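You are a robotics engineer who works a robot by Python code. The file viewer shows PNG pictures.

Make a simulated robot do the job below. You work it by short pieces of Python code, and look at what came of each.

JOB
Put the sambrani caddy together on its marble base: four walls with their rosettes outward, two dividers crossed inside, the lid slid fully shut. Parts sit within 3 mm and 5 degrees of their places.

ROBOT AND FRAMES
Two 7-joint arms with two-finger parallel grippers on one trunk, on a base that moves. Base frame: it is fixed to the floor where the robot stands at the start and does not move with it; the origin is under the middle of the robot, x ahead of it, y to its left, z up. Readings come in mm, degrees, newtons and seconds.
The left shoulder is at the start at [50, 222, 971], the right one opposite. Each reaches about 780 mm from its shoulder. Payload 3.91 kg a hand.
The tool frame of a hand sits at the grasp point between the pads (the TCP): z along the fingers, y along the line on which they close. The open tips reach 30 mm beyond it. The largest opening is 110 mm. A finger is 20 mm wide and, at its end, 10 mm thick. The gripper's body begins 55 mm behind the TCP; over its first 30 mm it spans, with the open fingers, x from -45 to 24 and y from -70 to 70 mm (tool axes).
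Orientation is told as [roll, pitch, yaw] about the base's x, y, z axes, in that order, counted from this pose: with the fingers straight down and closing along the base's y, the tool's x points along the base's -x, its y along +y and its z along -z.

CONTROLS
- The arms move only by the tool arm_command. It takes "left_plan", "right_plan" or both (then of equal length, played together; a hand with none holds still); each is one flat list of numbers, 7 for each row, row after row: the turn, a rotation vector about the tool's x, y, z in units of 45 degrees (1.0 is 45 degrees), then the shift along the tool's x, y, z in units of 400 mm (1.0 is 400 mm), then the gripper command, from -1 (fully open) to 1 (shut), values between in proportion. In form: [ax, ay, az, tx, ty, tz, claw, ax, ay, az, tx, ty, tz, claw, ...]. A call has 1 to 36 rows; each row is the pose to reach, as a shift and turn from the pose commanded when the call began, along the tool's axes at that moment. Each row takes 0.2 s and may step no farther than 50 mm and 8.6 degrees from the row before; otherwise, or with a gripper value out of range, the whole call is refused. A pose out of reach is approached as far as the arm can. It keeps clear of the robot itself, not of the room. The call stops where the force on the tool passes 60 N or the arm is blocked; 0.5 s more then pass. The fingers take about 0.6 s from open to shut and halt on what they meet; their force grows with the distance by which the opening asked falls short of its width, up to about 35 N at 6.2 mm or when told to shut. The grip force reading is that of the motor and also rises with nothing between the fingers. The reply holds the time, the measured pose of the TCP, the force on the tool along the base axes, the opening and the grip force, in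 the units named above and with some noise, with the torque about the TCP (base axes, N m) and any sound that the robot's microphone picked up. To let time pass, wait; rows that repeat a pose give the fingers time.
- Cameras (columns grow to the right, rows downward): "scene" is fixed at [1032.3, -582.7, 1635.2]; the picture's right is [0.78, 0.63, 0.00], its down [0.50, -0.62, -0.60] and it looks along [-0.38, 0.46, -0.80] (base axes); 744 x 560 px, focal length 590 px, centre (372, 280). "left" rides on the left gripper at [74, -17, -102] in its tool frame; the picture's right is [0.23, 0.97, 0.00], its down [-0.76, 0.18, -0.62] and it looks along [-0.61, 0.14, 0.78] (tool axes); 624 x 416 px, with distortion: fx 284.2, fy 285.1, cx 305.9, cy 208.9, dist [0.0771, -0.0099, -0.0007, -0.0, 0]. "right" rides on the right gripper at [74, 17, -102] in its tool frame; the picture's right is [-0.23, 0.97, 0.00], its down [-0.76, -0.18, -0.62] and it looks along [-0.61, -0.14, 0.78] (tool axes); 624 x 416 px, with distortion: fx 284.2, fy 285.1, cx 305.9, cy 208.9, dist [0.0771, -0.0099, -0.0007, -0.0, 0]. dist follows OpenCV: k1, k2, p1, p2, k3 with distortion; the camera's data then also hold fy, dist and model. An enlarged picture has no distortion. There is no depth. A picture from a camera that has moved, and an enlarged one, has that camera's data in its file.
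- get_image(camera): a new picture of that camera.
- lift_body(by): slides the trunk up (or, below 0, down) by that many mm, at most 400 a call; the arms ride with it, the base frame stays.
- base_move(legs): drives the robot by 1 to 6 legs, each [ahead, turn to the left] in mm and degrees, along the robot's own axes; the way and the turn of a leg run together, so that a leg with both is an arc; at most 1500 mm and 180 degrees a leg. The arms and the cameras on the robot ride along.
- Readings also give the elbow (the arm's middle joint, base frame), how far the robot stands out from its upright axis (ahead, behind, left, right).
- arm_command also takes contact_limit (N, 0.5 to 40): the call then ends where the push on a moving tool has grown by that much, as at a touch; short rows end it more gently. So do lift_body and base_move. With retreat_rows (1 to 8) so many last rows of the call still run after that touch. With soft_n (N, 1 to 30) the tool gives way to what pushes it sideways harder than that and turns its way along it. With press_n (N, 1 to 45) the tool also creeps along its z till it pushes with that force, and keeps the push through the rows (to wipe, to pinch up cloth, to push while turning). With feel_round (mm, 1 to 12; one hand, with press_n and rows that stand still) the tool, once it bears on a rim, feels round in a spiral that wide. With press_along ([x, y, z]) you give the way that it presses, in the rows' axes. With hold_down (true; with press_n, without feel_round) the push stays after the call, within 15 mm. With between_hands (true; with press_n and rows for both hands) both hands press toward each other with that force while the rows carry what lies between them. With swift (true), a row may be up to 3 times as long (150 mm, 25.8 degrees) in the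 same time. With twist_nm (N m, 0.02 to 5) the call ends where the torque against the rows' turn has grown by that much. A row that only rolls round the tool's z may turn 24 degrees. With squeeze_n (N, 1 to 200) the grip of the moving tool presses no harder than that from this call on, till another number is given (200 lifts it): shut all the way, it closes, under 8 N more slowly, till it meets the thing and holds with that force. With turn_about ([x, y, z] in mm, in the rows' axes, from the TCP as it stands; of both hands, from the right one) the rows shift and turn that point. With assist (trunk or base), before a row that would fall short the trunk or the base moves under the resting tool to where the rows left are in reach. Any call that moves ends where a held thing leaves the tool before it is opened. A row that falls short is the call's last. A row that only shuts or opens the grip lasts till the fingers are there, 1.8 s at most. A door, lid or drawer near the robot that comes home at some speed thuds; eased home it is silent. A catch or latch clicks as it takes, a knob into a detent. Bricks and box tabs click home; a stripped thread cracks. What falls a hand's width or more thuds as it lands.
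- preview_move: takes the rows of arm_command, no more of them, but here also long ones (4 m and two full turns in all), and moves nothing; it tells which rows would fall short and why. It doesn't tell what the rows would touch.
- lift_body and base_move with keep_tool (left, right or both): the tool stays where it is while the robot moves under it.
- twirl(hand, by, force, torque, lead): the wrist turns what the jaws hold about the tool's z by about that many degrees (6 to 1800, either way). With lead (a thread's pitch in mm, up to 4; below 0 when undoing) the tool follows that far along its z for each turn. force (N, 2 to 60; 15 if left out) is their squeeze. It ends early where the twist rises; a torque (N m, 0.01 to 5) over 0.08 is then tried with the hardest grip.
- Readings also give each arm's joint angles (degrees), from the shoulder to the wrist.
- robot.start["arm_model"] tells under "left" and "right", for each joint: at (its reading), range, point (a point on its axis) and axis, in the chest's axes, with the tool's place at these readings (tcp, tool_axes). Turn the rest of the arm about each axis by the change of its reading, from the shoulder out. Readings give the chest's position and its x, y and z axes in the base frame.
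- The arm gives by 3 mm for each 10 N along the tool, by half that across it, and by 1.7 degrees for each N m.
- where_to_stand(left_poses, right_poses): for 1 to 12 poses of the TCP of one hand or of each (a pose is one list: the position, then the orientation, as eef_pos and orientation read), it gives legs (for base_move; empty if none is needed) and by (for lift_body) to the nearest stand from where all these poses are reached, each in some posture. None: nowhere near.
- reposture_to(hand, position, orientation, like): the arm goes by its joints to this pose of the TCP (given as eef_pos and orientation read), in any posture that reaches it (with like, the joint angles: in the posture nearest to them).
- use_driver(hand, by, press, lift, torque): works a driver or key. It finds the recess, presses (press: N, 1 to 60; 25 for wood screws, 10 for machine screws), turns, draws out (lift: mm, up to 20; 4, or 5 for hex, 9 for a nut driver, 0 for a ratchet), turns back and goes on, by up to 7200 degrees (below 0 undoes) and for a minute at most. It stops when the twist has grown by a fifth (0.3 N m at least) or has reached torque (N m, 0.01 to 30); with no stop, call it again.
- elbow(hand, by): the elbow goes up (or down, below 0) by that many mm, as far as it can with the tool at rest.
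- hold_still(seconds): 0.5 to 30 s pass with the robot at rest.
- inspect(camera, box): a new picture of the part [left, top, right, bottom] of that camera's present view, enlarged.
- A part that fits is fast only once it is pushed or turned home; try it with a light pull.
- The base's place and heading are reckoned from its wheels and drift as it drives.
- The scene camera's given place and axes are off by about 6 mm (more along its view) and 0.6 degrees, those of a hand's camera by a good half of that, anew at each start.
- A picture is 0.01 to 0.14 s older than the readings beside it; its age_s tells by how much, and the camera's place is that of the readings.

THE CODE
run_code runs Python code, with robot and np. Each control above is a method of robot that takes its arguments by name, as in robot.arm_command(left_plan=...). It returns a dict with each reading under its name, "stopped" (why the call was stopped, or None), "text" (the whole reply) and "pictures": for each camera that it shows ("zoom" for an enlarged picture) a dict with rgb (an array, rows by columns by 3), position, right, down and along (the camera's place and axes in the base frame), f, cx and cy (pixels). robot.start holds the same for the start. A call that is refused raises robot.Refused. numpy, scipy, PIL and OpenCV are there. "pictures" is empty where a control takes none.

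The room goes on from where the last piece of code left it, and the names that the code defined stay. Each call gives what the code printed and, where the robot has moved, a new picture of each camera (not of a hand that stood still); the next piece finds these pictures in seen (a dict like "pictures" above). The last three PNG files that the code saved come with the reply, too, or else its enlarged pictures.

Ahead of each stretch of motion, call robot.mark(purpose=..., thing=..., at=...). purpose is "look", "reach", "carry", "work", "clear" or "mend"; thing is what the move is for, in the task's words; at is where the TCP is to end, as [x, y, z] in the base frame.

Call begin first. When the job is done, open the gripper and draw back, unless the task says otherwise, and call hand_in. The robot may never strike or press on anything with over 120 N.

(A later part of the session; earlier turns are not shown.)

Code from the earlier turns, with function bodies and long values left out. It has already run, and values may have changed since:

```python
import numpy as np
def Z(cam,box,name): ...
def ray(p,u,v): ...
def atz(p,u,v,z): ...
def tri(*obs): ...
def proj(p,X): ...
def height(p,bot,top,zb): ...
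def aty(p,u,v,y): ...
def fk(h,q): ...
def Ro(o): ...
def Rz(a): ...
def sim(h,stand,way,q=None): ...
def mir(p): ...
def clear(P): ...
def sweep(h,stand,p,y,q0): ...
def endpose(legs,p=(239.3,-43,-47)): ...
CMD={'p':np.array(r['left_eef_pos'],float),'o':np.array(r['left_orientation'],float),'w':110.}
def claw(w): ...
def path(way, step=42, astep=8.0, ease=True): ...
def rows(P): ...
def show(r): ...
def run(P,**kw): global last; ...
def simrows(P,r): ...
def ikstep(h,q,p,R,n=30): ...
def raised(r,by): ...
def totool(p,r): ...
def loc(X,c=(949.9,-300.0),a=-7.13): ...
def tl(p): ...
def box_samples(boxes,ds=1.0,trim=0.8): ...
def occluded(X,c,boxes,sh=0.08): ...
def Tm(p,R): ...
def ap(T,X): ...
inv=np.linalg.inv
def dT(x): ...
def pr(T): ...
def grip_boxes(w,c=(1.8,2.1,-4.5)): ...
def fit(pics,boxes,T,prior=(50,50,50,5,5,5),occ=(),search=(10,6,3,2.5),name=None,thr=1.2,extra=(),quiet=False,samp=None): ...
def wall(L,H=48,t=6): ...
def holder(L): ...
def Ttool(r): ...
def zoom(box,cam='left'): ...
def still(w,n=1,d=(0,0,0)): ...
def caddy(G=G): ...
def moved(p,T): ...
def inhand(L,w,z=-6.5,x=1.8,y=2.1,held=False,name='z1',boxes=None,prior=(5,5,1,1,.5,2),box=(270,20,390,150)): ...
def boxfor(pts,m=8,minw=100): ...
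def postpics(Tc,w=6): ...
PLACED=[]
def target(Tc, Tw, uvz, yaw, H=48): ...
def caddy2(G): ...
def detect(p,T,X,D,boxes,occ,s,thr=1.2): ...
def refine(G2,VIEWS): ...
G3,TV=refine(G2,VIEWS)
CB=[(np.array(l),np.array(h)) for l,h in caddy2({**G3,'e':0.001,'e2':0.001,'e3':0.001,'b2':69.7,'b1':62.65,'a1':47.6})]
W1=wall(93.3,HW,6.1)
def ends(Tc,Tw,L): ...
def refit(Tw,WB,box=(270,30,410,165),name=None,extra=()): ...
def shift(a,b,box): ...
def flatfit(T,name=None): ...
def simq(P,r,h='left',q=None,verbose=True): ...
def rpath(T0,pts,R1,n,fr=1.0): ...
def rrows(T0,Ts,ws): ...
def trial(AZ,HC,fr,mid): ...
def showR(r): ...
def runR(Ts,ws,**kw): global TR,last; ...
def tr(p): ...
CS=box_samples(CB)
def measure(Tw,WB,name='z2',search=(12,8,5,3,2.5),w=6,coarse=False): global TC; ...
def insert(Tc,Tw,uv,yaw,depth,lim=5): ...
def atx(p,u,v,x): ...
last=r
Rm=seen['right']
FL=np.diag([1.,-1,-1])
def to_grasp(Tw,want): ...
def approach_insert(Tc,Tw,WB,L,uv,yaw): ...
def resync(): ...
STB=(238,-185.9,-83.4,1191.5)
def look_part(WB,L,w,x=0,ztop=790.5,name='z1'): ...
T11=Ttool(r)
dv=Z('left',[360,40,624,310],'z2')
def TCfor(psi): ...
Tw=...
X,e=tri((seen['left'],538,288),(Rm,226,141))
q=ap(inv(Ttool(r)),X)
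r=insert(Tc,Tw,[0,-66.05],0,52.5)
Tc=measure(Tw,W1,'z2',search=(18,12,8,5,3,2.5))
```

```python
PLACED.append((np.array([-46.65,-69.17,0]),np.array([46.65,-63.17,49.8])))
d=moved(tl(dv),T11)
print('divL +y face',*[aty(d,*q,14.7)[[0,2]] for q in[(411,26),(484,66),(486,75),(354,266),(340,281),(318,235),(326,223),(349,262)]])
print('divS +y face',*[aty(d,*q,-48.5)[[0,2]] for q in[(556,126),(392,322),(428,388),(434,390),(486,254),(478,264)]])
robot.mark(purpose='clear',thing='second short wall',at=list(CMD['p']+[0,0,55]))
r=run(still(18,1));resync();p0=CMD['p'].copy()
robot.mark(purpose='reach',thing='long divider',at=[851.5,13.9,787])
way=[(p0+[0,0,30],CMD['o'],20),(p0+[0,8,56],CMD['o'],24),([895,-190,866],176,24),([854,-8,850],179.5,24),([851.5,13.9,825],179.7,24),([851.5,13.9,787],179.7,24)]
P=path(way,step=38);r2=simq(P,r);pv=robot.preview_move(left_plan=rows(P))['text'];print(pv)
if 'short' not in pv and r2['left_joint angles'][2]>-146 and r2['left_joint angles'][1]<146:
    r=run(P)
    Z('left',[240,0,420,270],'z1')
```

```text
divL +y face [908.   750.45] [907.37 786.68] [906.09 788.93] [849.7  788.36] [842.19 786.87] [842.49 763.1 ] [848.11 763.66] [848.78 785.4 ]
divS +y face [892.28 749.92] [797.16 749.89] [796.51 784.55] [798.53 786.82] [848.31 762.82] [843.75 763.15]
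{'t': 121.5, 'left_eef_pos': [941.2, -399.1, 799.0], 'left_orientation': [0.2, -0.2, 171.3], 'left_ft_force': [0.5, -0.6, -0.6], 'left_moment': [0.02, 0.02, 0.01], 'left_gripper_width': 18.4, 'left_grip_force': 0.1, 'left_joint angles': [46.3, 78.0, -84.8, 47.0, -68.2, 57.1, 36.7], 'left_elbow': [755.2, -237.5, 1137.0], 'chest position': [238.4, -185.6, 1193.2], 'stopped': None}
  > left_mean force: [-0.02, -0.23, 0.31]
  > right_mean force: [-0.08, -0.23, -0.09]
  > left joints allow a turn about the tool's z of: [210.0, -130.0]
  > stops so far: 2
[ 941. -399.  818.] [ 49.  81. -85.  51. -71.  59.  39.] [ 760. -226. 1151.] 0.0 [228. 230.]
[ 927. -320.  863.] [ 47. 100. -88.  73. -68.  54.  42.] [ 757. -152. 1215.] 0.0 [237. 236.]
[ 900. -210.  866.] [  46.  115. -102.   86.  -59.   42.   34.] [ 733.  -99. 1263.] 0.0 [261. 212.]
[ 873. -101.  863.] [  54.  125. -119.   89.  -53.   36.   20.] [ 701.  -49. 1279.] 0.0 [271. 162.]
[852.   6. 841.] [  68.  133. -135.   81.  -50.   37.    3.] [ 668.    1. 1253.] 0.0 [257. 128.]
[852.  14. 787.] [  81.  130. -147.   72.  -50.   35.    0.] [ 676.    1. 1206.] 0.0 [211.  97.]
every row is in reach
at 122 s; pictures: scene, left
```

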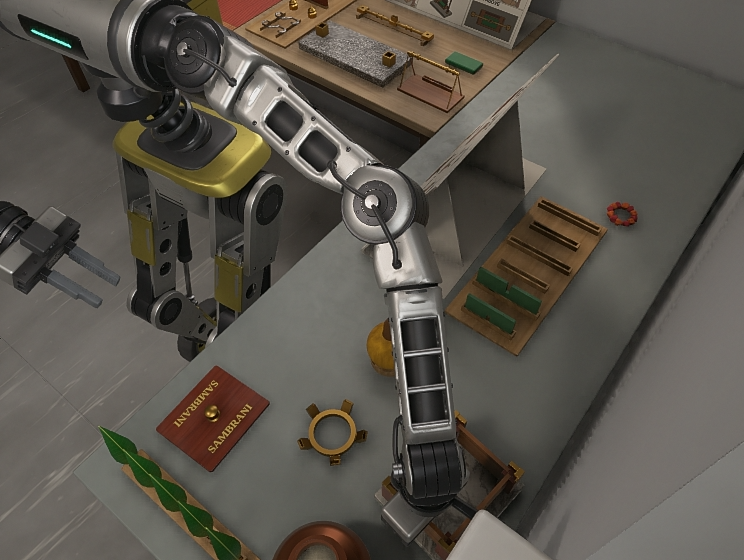

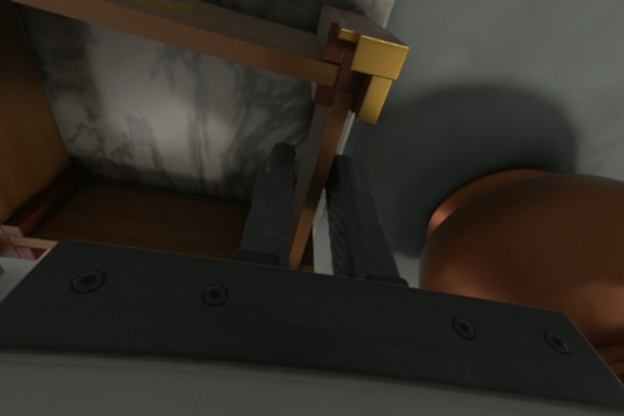

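```python
way[-1]=([851.5,13.9,788],179.7,24)
r=run(path(way,step=38))
HD=48
DL=[([-62.4,-3,-HD],[-3.4,3,-2]),([3.4,-3,-HD],[62.4,3,-2]),([-3.4,-3,-HD],[3.4,3,-24.5]),([-60.4,-3,-2],[-5,3,0]),([5,-3,-2],[60.4,3,0])]
x0=(inv(Ttool(r))@[845.2,11.7,788.4,1])[0];print(x0)
Tw=look_part(DL,124.8,24,x0,788.4)
Z('left',[290,20,390,100],'z2')
Z('left',[370,50,540,290],'z3')
```

```text
{'t': 125.0, 'left_eef_pos': [851.5, 10.2, 787.5], 'left_orientation': [0.1, -0.2, 179.5], 'left_ft_force': [-0.5, 1.3, 0.1], 'left_moment': [-0.01, 0.0, -0.02], 'left_gripper_width': 24.3, 'left_grip_force': 0.0, 'left_joint angles': [81.6, 130.7, -146.1, 72.3, -52.0, 35.7, 1.3], 'left_elbow': [675.6, 0.5, 1205.0], 'chest position': [237.3, -185.7, 1192.8], 'stopped': None}
  > left joints allow a turn about the tool's z of: [180.0, -170.0]
  > stops so far: 2
-6.315953044783555
fit n 124 med px 0.51 delta [ 0.06  5.92  0.31 -0.15 -0.12 -5.49] sd [0.29 0.27 0.59 0.73 0.47 0.39]
[ -6.25  -3.72  -1.21 179.86   0.13   5.49] [845.28  13.98 788.73  -0.26   0.06  -5.99]
at 125 s; pictures: scene, left, z1.png, z2.png, z3.png
```

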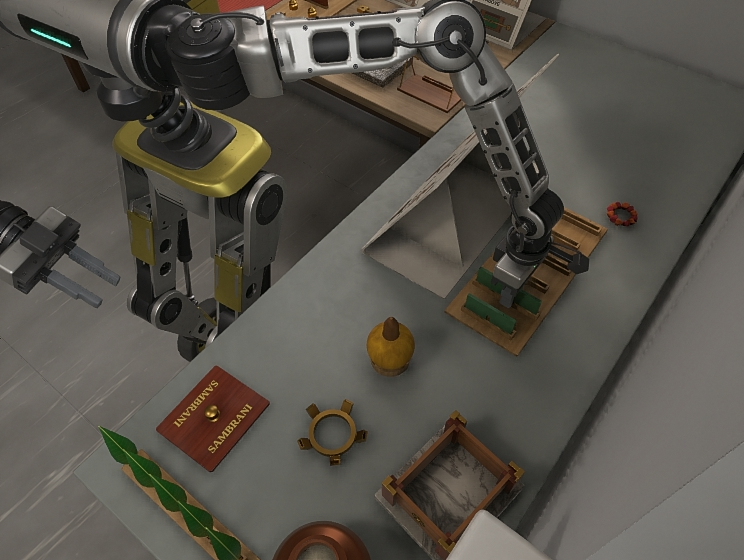

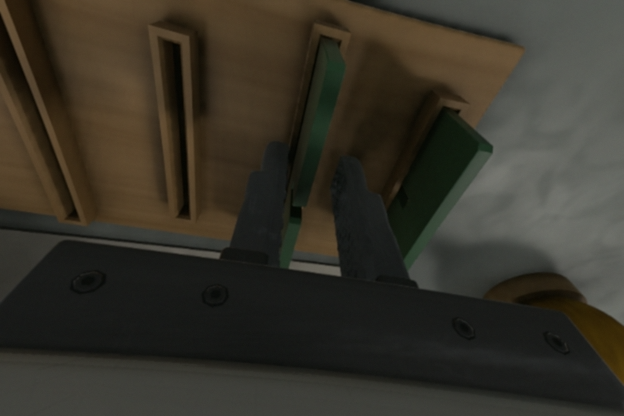

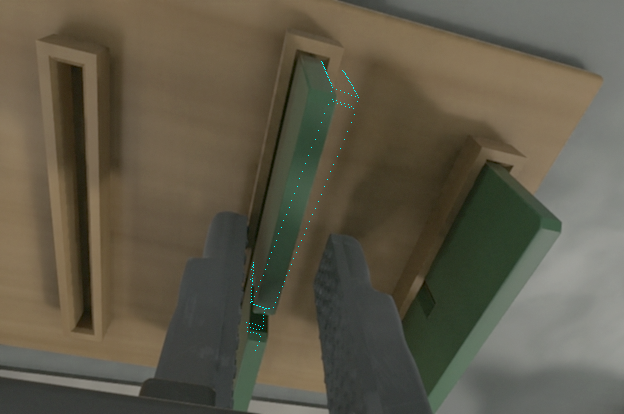

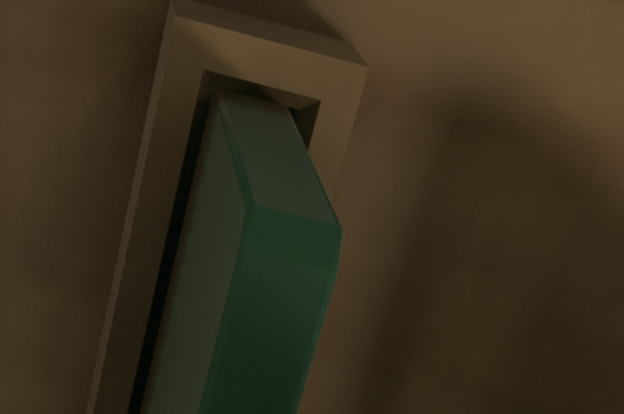

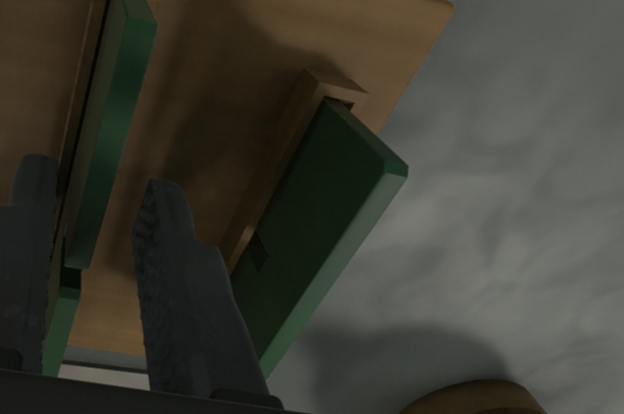

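```python
pz=tl(zoom([240,0,420,270]));pz2=tl(zoom([280,20,400,120]))
for t in(5,5.5,6):
    B=[([l[0],-t/2,l[2]],[h[0],t/2,h[2]]) for l,h in DL]
    T=fit([pz,pz2],B,Tm([-6.3,-2.3,-1],FL),prior=(5,5,.3,1,.5,1),occ=[(np.eye(4),grip_boxes(24))],extra=holder(124.8),name='z1' if t==6 else None,search=(10,6,3,2.5));print(t,pr(T),pr(Ttool(last)@T))
Tw=T
dS=moved(tl(zoom([370,50,540,290])),Ttool(r))
print([aty(dS,*q,-47.8)[[0,2]] for q in[(327,100),(384,161),(384,171),(268,256),(259,271)]],atz(dS,407,177,788.4),atz(dS,384,171,788.4))
```

```text
fit n 195 med px 0.41 delta [ 0.    0.47  0.06  0.41 -0.19  0.3 ] sd [0.14 0.16 0.27 0.37 0.44 0.19]
5 [  -6.3    -2.77   -1.06 -179.59    0.19   -0.3 ] [845.23  13.03 788.58   0.31   0.01  -0.2 ]
fit n 240 med px 0.41 delta [-1.14  0.13  0.02  0.23 -0.11 -0.19] sd [0.11 0.15 0.28 0.36 0.37 0.17]
5.5 [  -7.44   -2.43   -1.02 -179.77    0.11    0.19] [844.09  12.69 788.54   0.12   0.09  -0.69]
fit n 248 med px 0.31 delta [-1.11 -0.08  0.04  0.21 -0.14  0.29] sd [0.11 0.13 0.27 0.34 0.38 0.16]
6 [  -7.41   -2.22   -1.04 -179.79    0.14   -0.29] [844.12  12.49 788.56   0.12   0.06  -0.21]
[array([891.9 , 752.19]), array([891.05, 787.25]), array([889.55, 789.14]), array([846.92, 764.87]), array([840.59, 764.57])] [889.08 -54.21 788.4 ] [889.29 -48.35 788.4 ]
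at 125 s; pictures: z1.png
```

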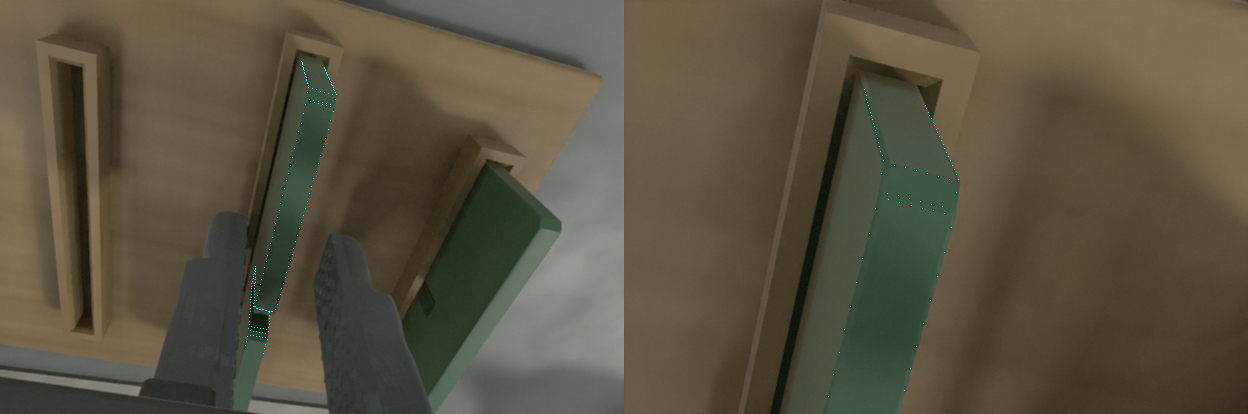

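```python
resync();CMD['o'][2]=179.5
p=to_grasp(Tw,[-7.4,2.2,-1.04]);o=np.array([0,0,179.75])
r=run(np.array([np.r_[p,o,16],np.r_[p,o,14],np.r_[p,o,0],np.r_[p,o,0]]),squeeze_n=24)
if 3.5<r['left_gripper_width']<7 and abs(r['left_ft_force'][1])<3:
    TC=TCfor(81.6)
    goal=ap(TC,[2.2,-7.4,0]);goal[2]=750.8+47+60
    robot.mark(purpose='carry',thing='long divider',at=[goal[0],goal[1],797])
    p0=CMD['p'].copy()
    way=[(p0+[0,0,24],179.75,0),(p0+[0,-1,64],179,0),([880,-90,876],145,0),(goal+[-6,30,20],85,0),(goal+[0,0,10],81.6,0),(goal,81.6,0)]
    r=run(path(way,step=32,astep=7.5))
    if not r['stopped']:
        HW=HD
        Tw=refit(Tm([-7.4,2.2,-1.04],FL),DL,name='z1',box=(250,15,430,150))
        Tc=measure(Tw,DL,'z2',coarse=True);ends(Tc,Tw,124.8)
        Z('right',[260,40,370,150],'z3')
```

```text
{'t': 126.9, 'left_eef_pos': [852.5, 16.2, 787.1], 'left_orientation': [0.2, 0.0, 179.8], 'left_ft_force': [0.8, -0.9, -0.1], 'left_moment': [-0.06, 0.01, -0.07], 'left_gripper_width': 5.3, 'left_grip_force': 21.6, 'left_joint angles': [82.3, 131.3, -146.3, 71.5, -51.6, 36.3, 0.4], 'left_elbow': [669.5, 3.0, 1202.0], 'chest position': [237.3, -185.8, 1192.8], 'stopped': None}
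  > left_mean force: [0.02, -0.75, 0.03]
  > right_mean force: [0.22, -0.11, 0.0]
  > left joints allow a turn about the tool's z of: [180.0, -170.0]
  > stops so far: 2
{'t': 131.0, 'left_eef_pos': [951.2, -340.3, 855.0], 'left_orientation': [0.0, -0.3, 81.6], 'left_ft_force': [0.1, 0.8, -0.8], 'left_moment': [0.0, -0.03, 0.01], 'left_gripper_width': 5.3, 'left_grip_force': 21.7, 'left_joint angles': [61.0, 93.3, -98.3, 61.4, -68.6, 58.9, -53.0], 'left_elbow': [762.8, -175.0, 1190.1], 'chest position': [237.1, -185.4, 1193.5], 'stopped': None}
  > left joints allow a turn about the tool's z of: [120.0, -220.0]
  > stops so far: 2
fit n 136 med px 0.26 delta [ 0.02 -0.3   0.15  0.36 -0.35  0.21] sd [0.14 0.24 0.66 0.16 0.19 0.22]
in hand [  -7.38    2.5    -1.19 -179.64    0.35   -0.21]
coarse [ 0.87  0.8  -0.   -1.5 ]
fit n 652 med px 0.44 delta [ 0.59 -0.19  0.32 -0.23 -0.12 -0.02] sd [0.06 0.04 0.1  0.05 0.1  0.02]
caddy in base [ 948.64 -337.36  749.62   -0.23   -0.12   -8.42]
part in caddy [  0.68   4.42 106.63   0.25   0.18 -89.77]
ends [  1.13 -57.83  58.44] [ 0.63 66.97 58.82]
at 131 s; pictures: scene, left, z1.png, z2.png, z3.png
```

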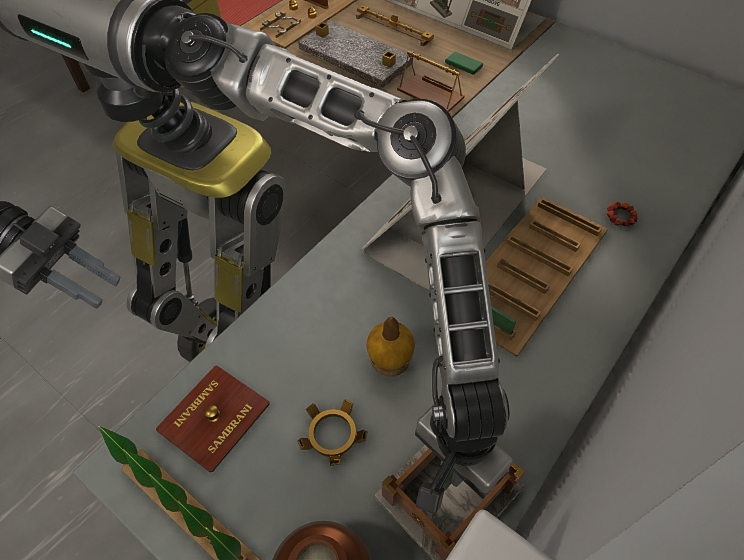

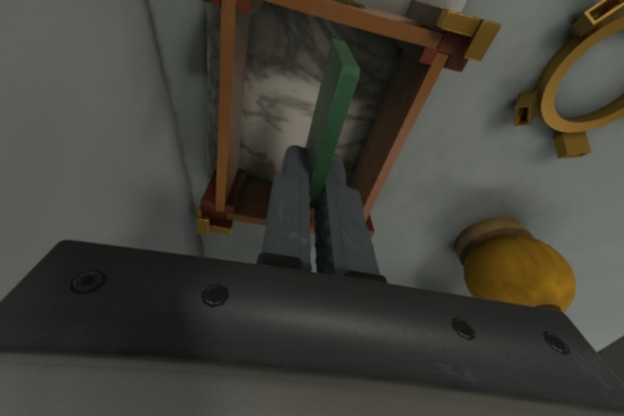

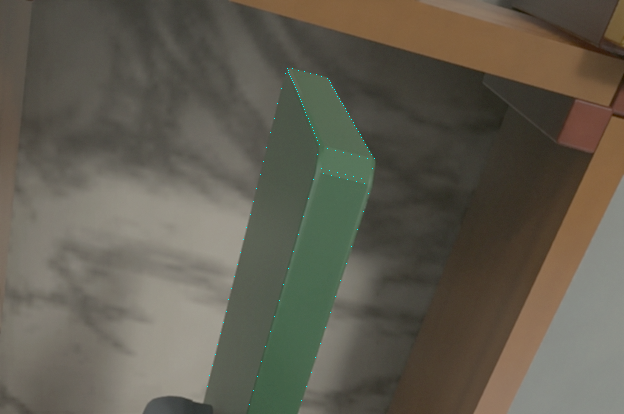

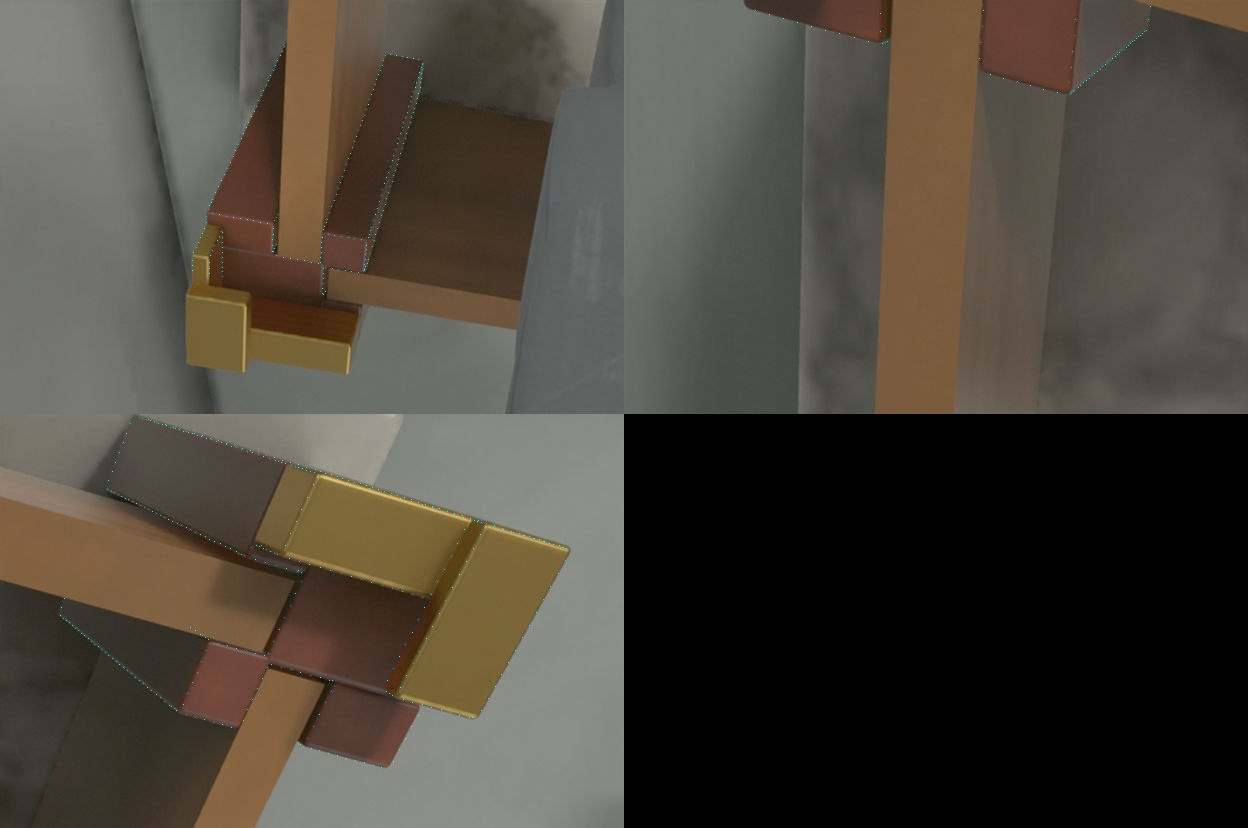

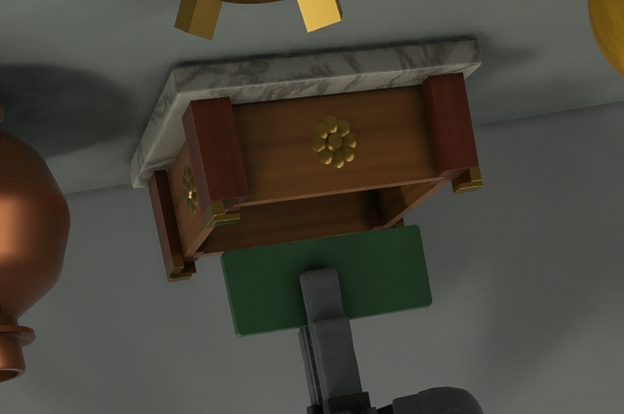

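```python
p,o=target(Tc,Tw,[0,0,53],90,HW)
r=run(np.array([np.r_[p+[0,0,d],o,0] for d in(4,2,0)]),contact_limit=4)
Tc=measure(Tw,DL,'z1',coarse=True);ends(Tc,Tw,124.8)
b=ap(inv(Tc)@Tw,[0,0,-HW])
if not r['stopped'] and np.abs(b[:2]).max()<1.6:
    r=insert(Tc,Tw,[0,0],90,b[2]+1.5,lim=4)
    Tw2=refit(Tw,DL,box=(250,15,430,150))
    Tc=measure(Tw2,DL,'z2',coarse=True);ends(Tc,Tw2,124.8)
    Z('right',[260,40,370,150],'z3')
```

```text
lower edge now [ 0.88  4.57 58.63] -> cmd [ 946.83 -349.01  852.17] [ 0.    0.   81.37] shift [-1.57 -4.4  -5.63]
{'t': 131.9, 'left_eef_pos': [949.7, -345.6, 852.1], 'left_orientation': [-0.1, -0.2, 81.7], 'left_ft_force': [0.1, 0.5, -0.2], 'left_moment': [0.0, -0.01, 0.02], 'left_gripper_width': 5.3, 'left_grip_force': 21.3, 'left_joint angles': [60.7, 92.2, -98.4, 60.7, -68.4, 58.5, -52.7], 'left_elbow': [762.4, -180.8, 1186.5], 'chest position': [237.2, -185.5, 1193.5], 'stopped': None}
  > left joints allow a turn about the tool's z of: [120.0, -220.0]
  > stops so far: 2
coarse [ 0.86 -0.   -0.    1.5 ]
fit n 630 med px 0.41 delta [ 0.4  -0.22  0.16 -0.33 -0.18  0.04] sd [0.05 0.04 0.09 0.05 0.09 0.02]
caddy in base [ 949.01 -337.64  751.28   -0.33   -0.18   -8.38]
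part in caddy [ -0.35  -0.99 102.03   0.28   0.18 -89.71]
ends [  0.2  -63.23  53.83] [-0.42 61.56 54.23]
lower edge now [-0.11 -0.83 54.03] -> cmd [ 947.02 -348.21  852.17] [ 0.    0.   81.09] shift [0.2 0.8 0. ]
{'t': 133.7, 'left_eef_pos': [949.8, -346.1, 842.8], 'left_orientation': [0.0, -0.2, 81.2], 'left_ft_force': [-0.1, 1.5, 0.6], 'left_moment': [0.03, -0.03, 0.01], 'left_gripper_width': 5.3, 'left_grip_force': 21.5, 'left_joint angles': [59.5, 91.0, -99.0, 59.3, -66.9, 57.3, -54.0], 'left_elbow': [762.3, -186.0, 1183.2], 'chest position': [237.2, -185.3, 1193.5], 'stopped': "stopped in row 7 (left hand): the force on the tool changed by as much as was asked; the commanded pose now lies on the row's line, as far along as the tool got"}
  > left joints allow a turn about the tool's z of: [110.0, -220.0]
  > stops so far: 2
  > stopped in row 7 (left hand): the force on the tool changed by as much as was asked; the commanded pose now lies on the row's line, as far along as the tool got
fit n 123 med px 0.23 delta [ 0.02 -0.07  0.06  0.04 -0.08  0.13] sd [0.14 0.25 0.66 0.16 0.27 0.24]
in hand [  -7.36    2.57   -1.25 -179.6     0.43   -0.33]
coarse [ 0.86 -0.8  -0.    0.  ]
fit n 584 med px 0.41 delta [ 0.06 -0.75 -0.61 -0.37 -0.11 -0.03] sd [0.06 0.05 0.12 0.06 0.1  0.02]
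caddy in base [ 948.17 -338.27  750.67   -0.37   -0.11   -8.41]
part in caddy [  0.42  -0.74  93.4    0.29   0.15 -90.05]
ends [  0.61 -63.02  45.24] [ 0.72 61.78 45.56]
at 134 s; pictures: scene, left, z1.png, z2.png, z3.png
```

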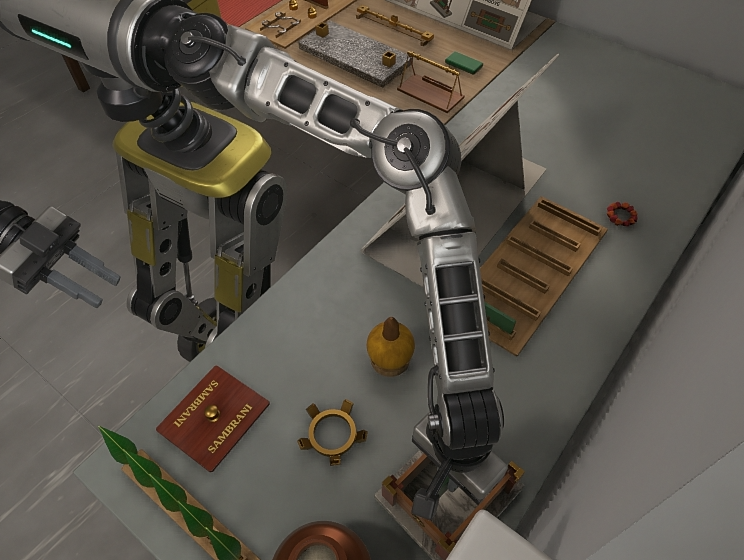

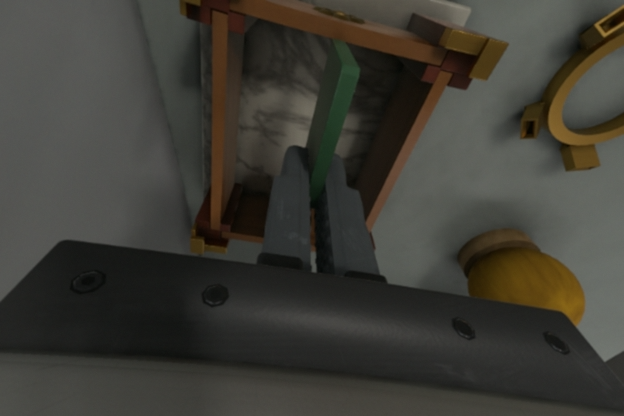

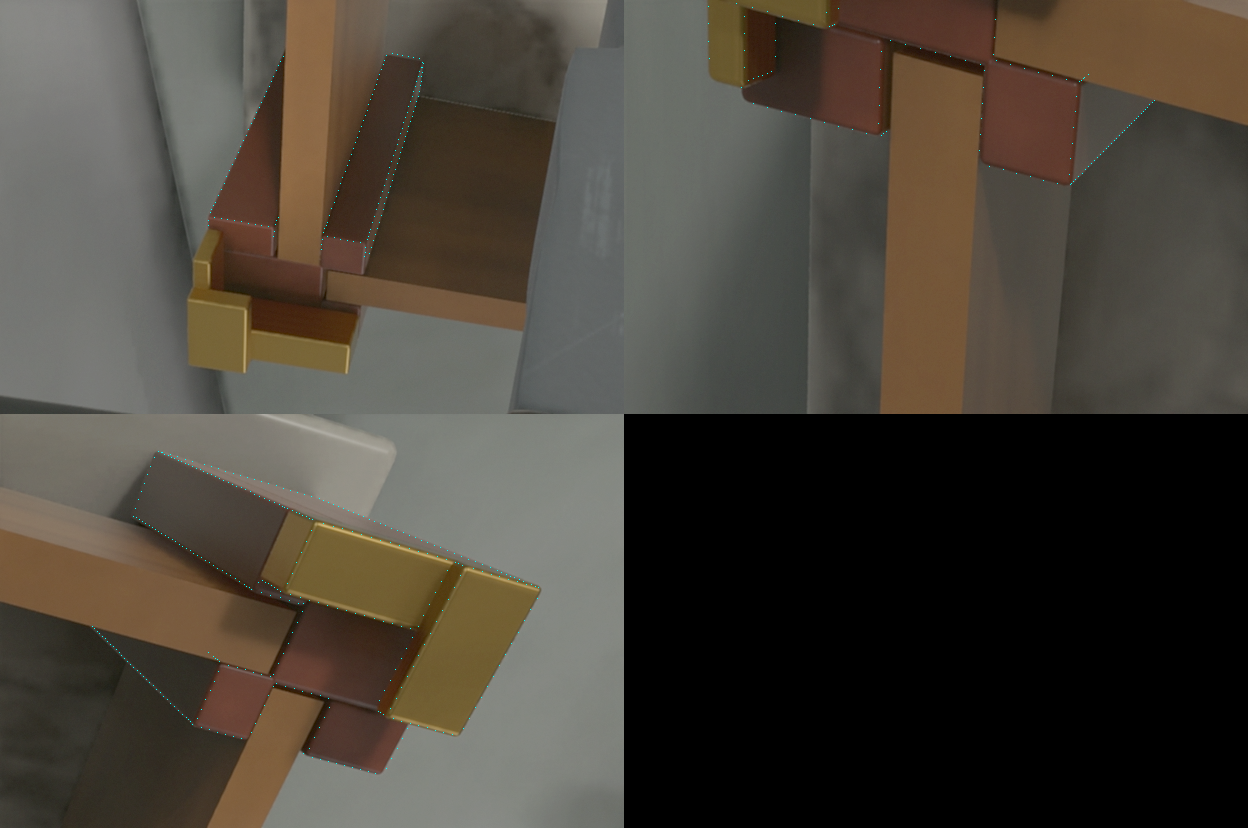

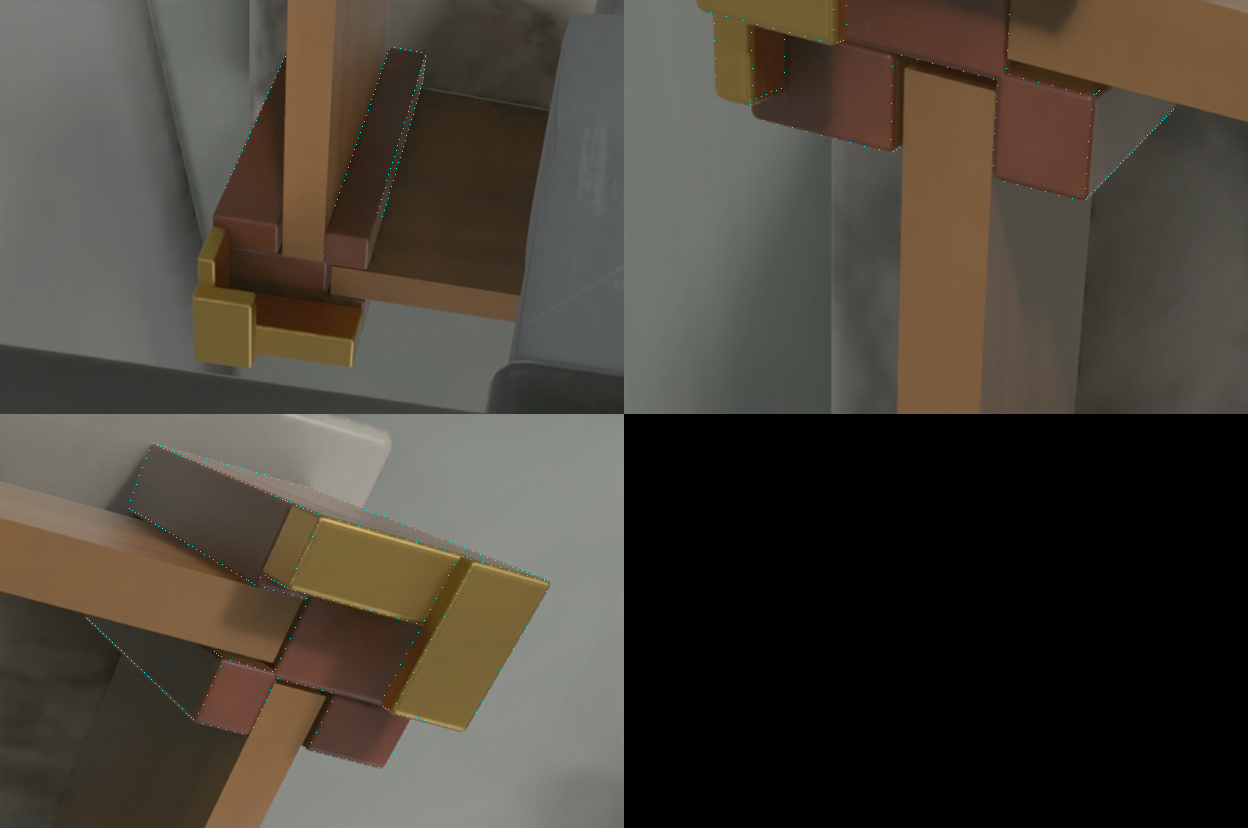

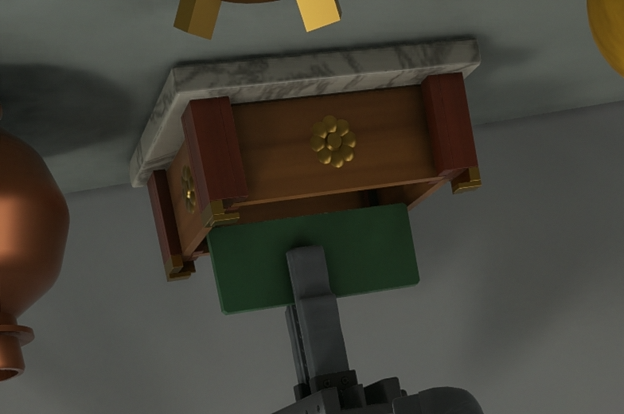

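```python
Tw=Tw2
r=insert(Tc,Tw,[0.1,0.35],90,47.0,lim=5)
Tw2=refit(Tw,DL,box=(250,15,430,150))
Tc=measure(Tw2,DL,'z2',coarse=True);ends(Tc,Tw2,124.8)
Z('right',[260,40,370,150],'z3');Z('left',[290,20,420,110],'z1');
```

```text
lower edge now [ 0.66 -0.62 45.4 ] -> cmd [ 946.61 -347.17  843.1 ] [ 0.    0.   81.14] shift [-0.41  1.04  0.  ]
{'t': 136.9, 'left_eef_pos': [948.1, -343.3, 795.9], 'left_orientation': [0.0, -0.2, 81.2], 'left_ft_force': [0.0, -0.3, -0.6], 'left_moment': [0.02, 0.02, 0.01], 'left_gripper_width': 5.3, 'left_grip_force': 21.1, 'left_joint angles': [53.1, 84.6, -102.5, 52.4, -57.5, 50.7, -59.1], 'left_elbow': [762.3, -212.0, 1160.4], 'chest position': [237.1, -185.4, 1193.5], 'stopped': None}
  > left joints allow a turn about the tool's z of: [110.0, -230.0]
  > stops so far: 2
fit n 69 med px 0.22 delta [ 0.22  0.03  0.03  0.05 -0.06  0.01] sd [0.22 0.27 0.67 0.2  0.87 0.27]
in hand [  -7.14    2.54   -1.28 -179.55    0.49   -0.34]
coarse [ 0.86 -0.8   1.6   0.  ]
fit n 447 med px 0.47 delta [-0.36 -0.16 -0.45 -0.24  0.    0.08] sd [0.1  0.06 0.11 0.07 0.15 0.04]
caddy in base [ 947.23 -336.68  750.22   -0.24    0.     -8.33]
part in caddy [ -0.66   0.53  46.99   0.45  -0.05 -90.13]
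ends [ -0.42 -61.91  -0.95] [-0.14 62.89 -1.06]
at 137 s; pictures: scene, left, z2.png, z3.png, z1.png
```

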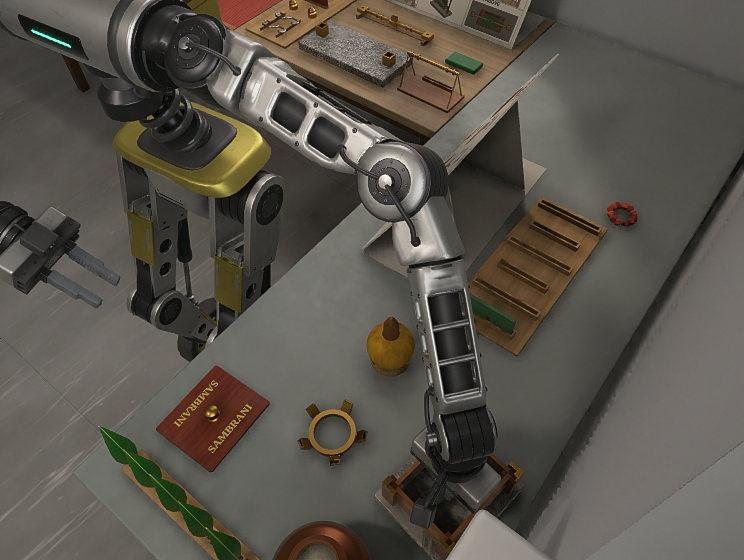

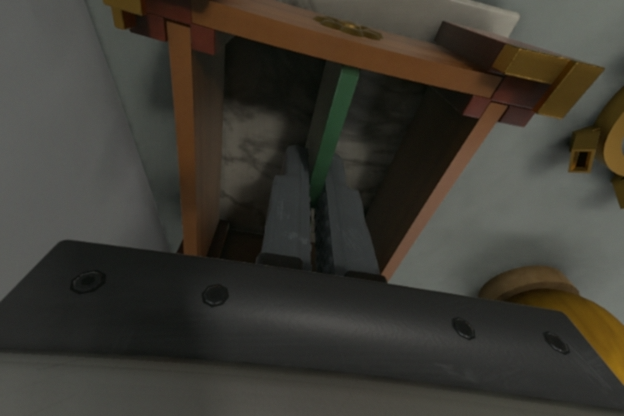

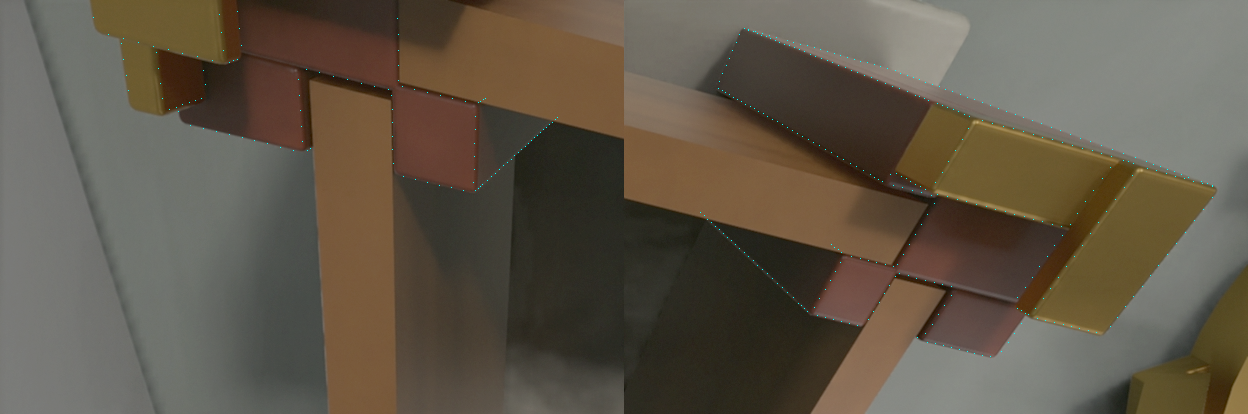

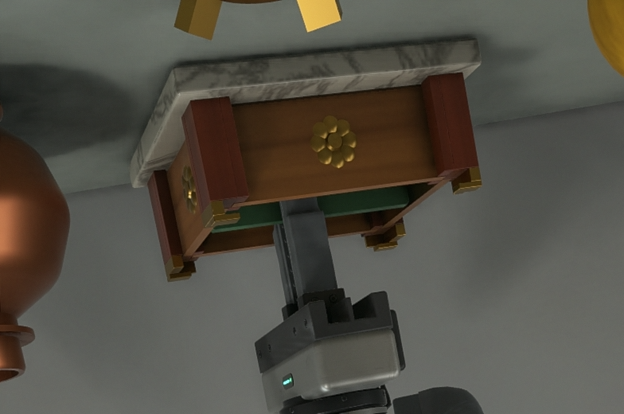

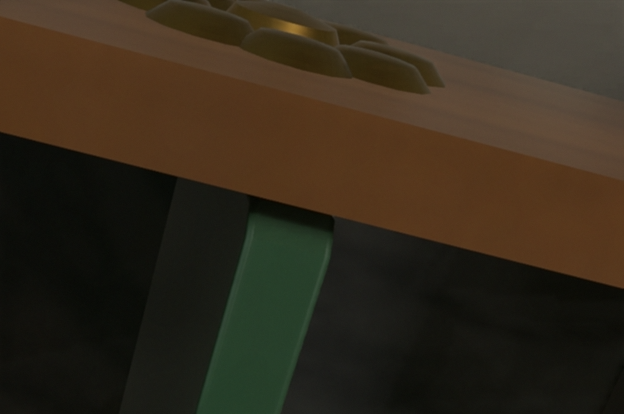

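```python
p0=CMD['p'].copy();o0=CMD['o'].copy();z0=r['left_eef_pos'][2]
r=run(np.array([np.r_[p0+[.3,-.3,-d],o0,0] for d in(.5,1,1.5,2,2.5,3,3.5)]),contact_limit=2.5)
if r['stopped']:
    CMD['o']=o0.copy()
    robot.mark(purpose='clear',thing='long divider',at=list(CMD['p']+[0,0,55]))
    r=run(np.vstack([still(14,1),still(20,1)]))
    Tw2=fit([tl(zoom([240,30,420,270]))],DL,Tw2,prior=(1,3,.3,3,.3,1),occ=[(np.eye(4),grip_boxes(20)),(inv(Ttool(r))@TC,CB+PLACED)],name='z1',search=(10,6,3,2.5));print(pr(Tw2))
    Tc=measure(Tw2,DL,None,coarse=True,w=20);ends(Tc,Tw2,124.8)
```

```text
{'t': 138.5, 'left_eef_pos': [947.7, -344.5, 795.9], 'left_orientation': [0.0, -0.1, 81.2], 'left_ft_force': [0.4, 0.2, 0.7], 'left_moment': [-0.01, 0.04, -0.01], 'left_gripper_width': 5.3, 'left_grip_force': 21.6, 'left_joint angles': [52.9, 84.4, -102.5, 52.3, -57.4, 50.6, -59.0], 'left_elbow': [760.3, -210.8, 1161.8], 'chest position': [237.1, -185.4, 1193.5], 'stopped': "stopped in row 5 (left hand): the force on the tool changed by as much as was asked; the commanded pose now lies on the row's line, as far along as the tool got"}
  > left joints allow a turn about the tool's z of: [110.0, -230.0]
  > stops so far: 2
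  > stopped in row 5 (left hand): the force on the tool changed by as much as was asked; the commanded pose now lies on the row's line, as far along as the tool got
{'t': 139.4, 'left_eef_pos': [947.6, -344.6, 795.9], 'left_orientation': [0.0, -0.1, 81.2], 'left_ft_force': [-1.1, -0.8, 0.2], 'left_moment': [-0.01, -0.03, -0.01], 'left_gripper_width': 20.5, 'left_grip_force': 0.1, 'left_joint angles': [52.9, 84.4, -102.5, 52.3, -57.4, 50.5, -59.0], 'left_elbow': [760.3, -210.8, 1161.8], 'chest position': [237.1, -185.4, 1193.5], 'stopped': None}
  > left_mean force: [0.15, 0.17, -0.31]
  > right_mean force: [-0.18, -0.08, -0.05]
  > left joints allow a turn about the tool's z of: [110.0, -230.0]
  > stops so far: 2
fit n 183 med px 0.27 delta [-0.59  0.12  0.04  0.    0.   -0.15] sd [0.25 0.14 0.29 0.24 0.3  0.2 ]
[  -7.73    2.42   -1.32 -179.55    0.48   -0.19]
coarse [ 0.8 -0.  -0.   1.5]
fit n 456 med px 0.44 delta [ 0.05 -0.75  0.04 -0.31 -0.    0.03] sd [0.1  0.06 0.11 0.07 0.15 0.04]
caddy in base [ 947.17 -337.42  751.75   -0.31   -0.     -8.3 ]
part in caddy [ -0.89   0.46  45.48   0.45  -0.07 -90.31]
ends [ -0.85 -62.    -2.44] [-0.18 62.8  -2.59]
at 139 s; pictures: scene, left, z1.png
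```

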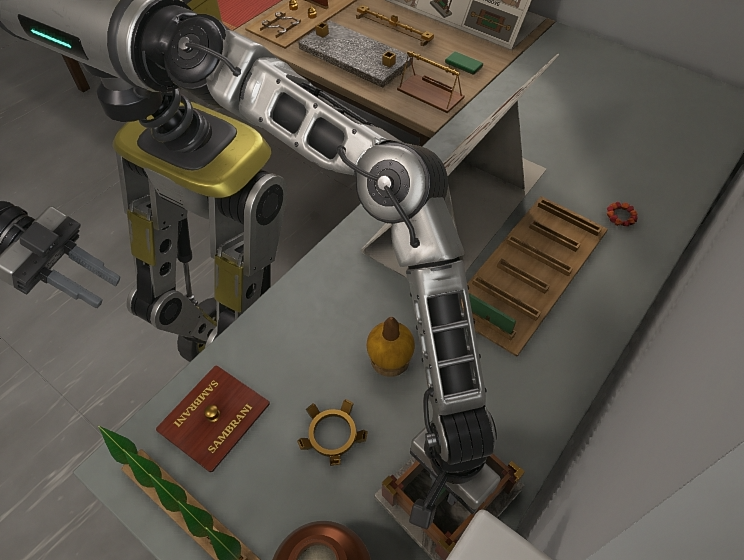

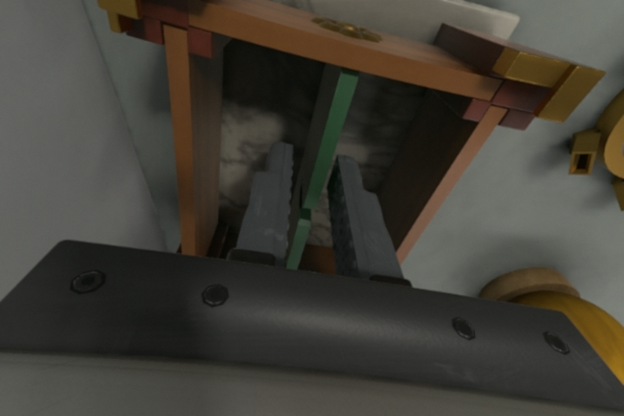

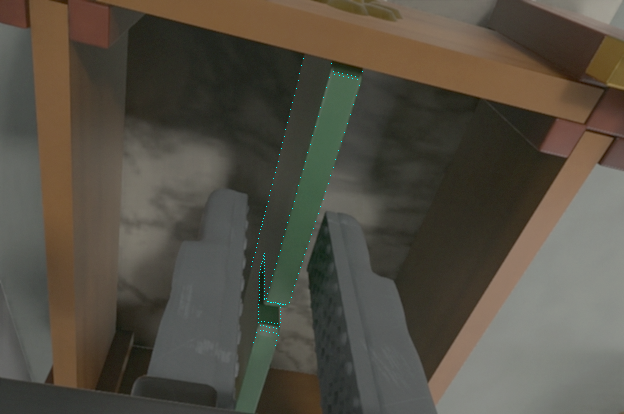

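```python
resync();p0=CMD['p'].copy()
g=np.array([844.3-21,-50.9+2.2,787.5])
way=[(p0+[0,0,34],CMD['o'],22),(p0+[0,6,58],CMD['o']+[0,0,1],24),([890,-190,868],130,26),(g+[4,-15,62],175,26),(g+[0,0,38],179.7,26),(g,179.7,26)]
P=path(way,step=34);r2=simq(P,r);pv=robot.preview_move(left_plan=rows(P))['text'];print(pv)
sweep('left',STB,g,180,[90,135,-140,50,-50,45,-10])
```

```text
[ 948. -345.  812.] [  55.   87. -102.   55.  -61.   52.  -57.] [ 761. -202. 1170.] 0.0 [226. 228.]
[ 935. -294.  863.] [  59.  102. -100.   72.  -68.   55.  -40.] [ 752. -137. 1213.] 0.0 [229. 225.]
[ 906. -225.  868.] [  55.  113. -104.   84.  -66.   47.  -20.] [ 733.  -92. 1247.] 0.0 [247. 210.]
[ 875. -158.  867.] [  53.  122. -111.   92.  -62.   39.   -3.] [ 710.  -62. 1274.] 0.0 [267. 180.]
[840. -95. 859.] [  52.  128. -121.   97.  -57.   31.   10.] [ 690.  -41. 1289.] 0.0 [280. 137.]
[823. -49. 804.] [  64.  125. -139.   90.  -51.   24.   15.] [ 695.  -31. 1252.] 0.0 [251.  95.]
[823. -49. 788.] [  67.  123. -143.   88.  -51.   23.   14.] [ 700.  -33. 1238.] 0.0 [239.  90.]
every row is in reach
[823.3 -48.7 787.5] 180
   [  97.24  147.   -129.96   88.37  -96.31   54.04   29.01] [ 610.94   46.23 1148.38] err 0.0 clr [180.81  53.05]
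   [  97.23  147.   -129.96   88.38  -96.31   54.03   29.01] [ 610.94   46.24 1148.42] err 0.0 clr [180.84  53.06]
   [  94.45  145.02 -131.63   88.39  -93.39   50.9    29.34] [ 619.28   43.   1160.  ] err 0.0 clr [186.42  57.86]
   [  83.61  136.72 -137.33   88.38  -80.52   38.75   28.43] [ 653.07   20.93 1200.  ] err 0.0 clr [210.5   74.48]
   [  48.92  112.83 -141.22   88.39    0.     16.38  -24.21] [ 731.6   -89.94 1248.09] err 0.0 clr [247.37  96.1 ]
at 139 s; pictures: scene
```

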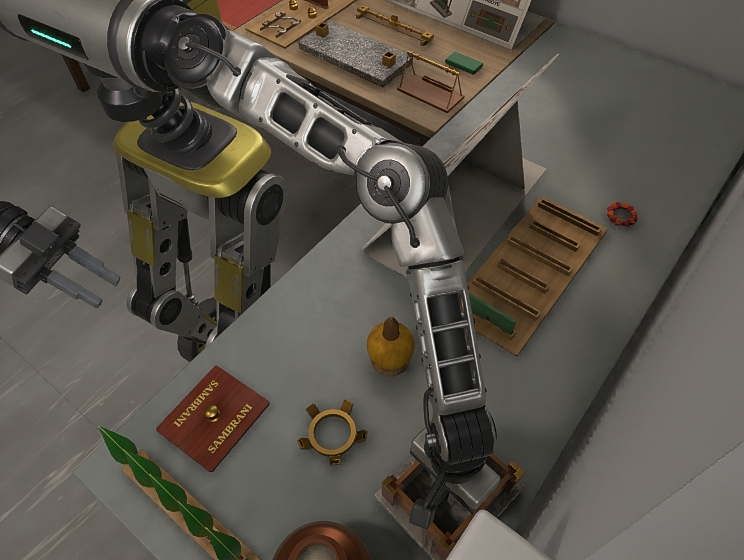

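```python
robot.mark(purpose='reach',thing='short divider',at=list(g))
r=run(P)
DS=[([-47.4,-3,-46],[-3.4,3,-2]),([3.4,-3,-46],[47.4,3,-2]),([-3.4,-3,-23.5],[3.4,3,-2]),([-45.4,-3,-2],[45.4,3,0]),([-45.4,-3,-48],[-5,3,-46]),([5,-3,-48],[45.4,3,-46])]
q0=(inv(Ttool(r))@[844.1,-51.0,788.5,1])[:3];print(q0)
pz=tl(zoom([240,0,420,270]));pz2=tl(zoom([290,0,410,80]))
Tw=fit([pz,pz2],DS,Tm(q0,FL),prior=(5,5,.3,1,.5,.7),occ=[(np.eye(4),grip_boxes(26))],extra=holder(94.8),name='z1',search=(14,10,6,3,2.5));print(pr(Tw),pr(Ttool(last)@Tw))
sb=zoom([375,405,535,555],'scene')
Tcs3=fit([sb],CB,TV[0],prior=(3,3,.05,.02,.02,1),extra=PLACED,search=(8,5,3),samp=CS);print(pr(Tcs3),pr(TV[0]))
Tdl=fit([sb],DL,Tcs3@Tm([0,0,48],Rz(90)),prior=(3,3,.2,1,.2,1),occ=[(Tcs3,CB+PLACED)],name='z2',search=(8,5,3));print('long divider',pr(inv(Tcs3)@Tdl))
Z('scene',[435,465,475,495],'z3');
```

```text
{'t': 143.3, 'left_eef_pos': [824.2, -48.0, 785.8], 'left_orientation': [0.0, 0.1, 179.7], 'left_ft_force': [0.3, -0.4, -0.4], 'left_moment': [-0.03, -0.03, 0.01], 'left_gripper_width': 26.4, 'left_grip_force': 0.0, 'left_joint angles': [66.9, 122.6, -143.6, 87.6, -48.0, 22.0, 12.0], 'left_elbow': [702.9, -38.4, 1235.6], 'chest position': [237.9, -185.5, 1193.0], 'stopped': None}
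  > left joints allow a turn about the tool's z of: [200.0, -230.0]
  > stops so far: 2
[19.92  2.9  -2.67]
fit n 213 med px 0.31 delta [ 1.21  2.64  0.04  0.65 -0.13  0.01] sd [0.05 0.1  0.29 0.5  0.23 0.15]
[  21.13    0.26   -2.7  -179.35    0.13   -0.01] [845.32 -48.37 788.54   0.65  -0.23  -0.29]
fit n 1262 med px 0.33 delta [ 0.04 -0.02 -0.    0.   -0.   -0.01] sd [0.06 0.07 0.05 0.02 0.02 0.04]
[ 950.38 -300.37  756.22    0.77   -0.08   -7.23] [ 950.34 -300.35  756.22    0.77   -0.08   -7.21]
fit n 321 med px 0.23 delta [-0.59  0.53 -0.    0.06  0.01  0.02] sd [0.22 0.1  0.2  0.23 0.19 0.13]
long divider [-0.53 -0.59 48.    0.06  0.01 90.02]
at 143 s; pictures: scene, left, z1.png, z2.png, z3.png
```

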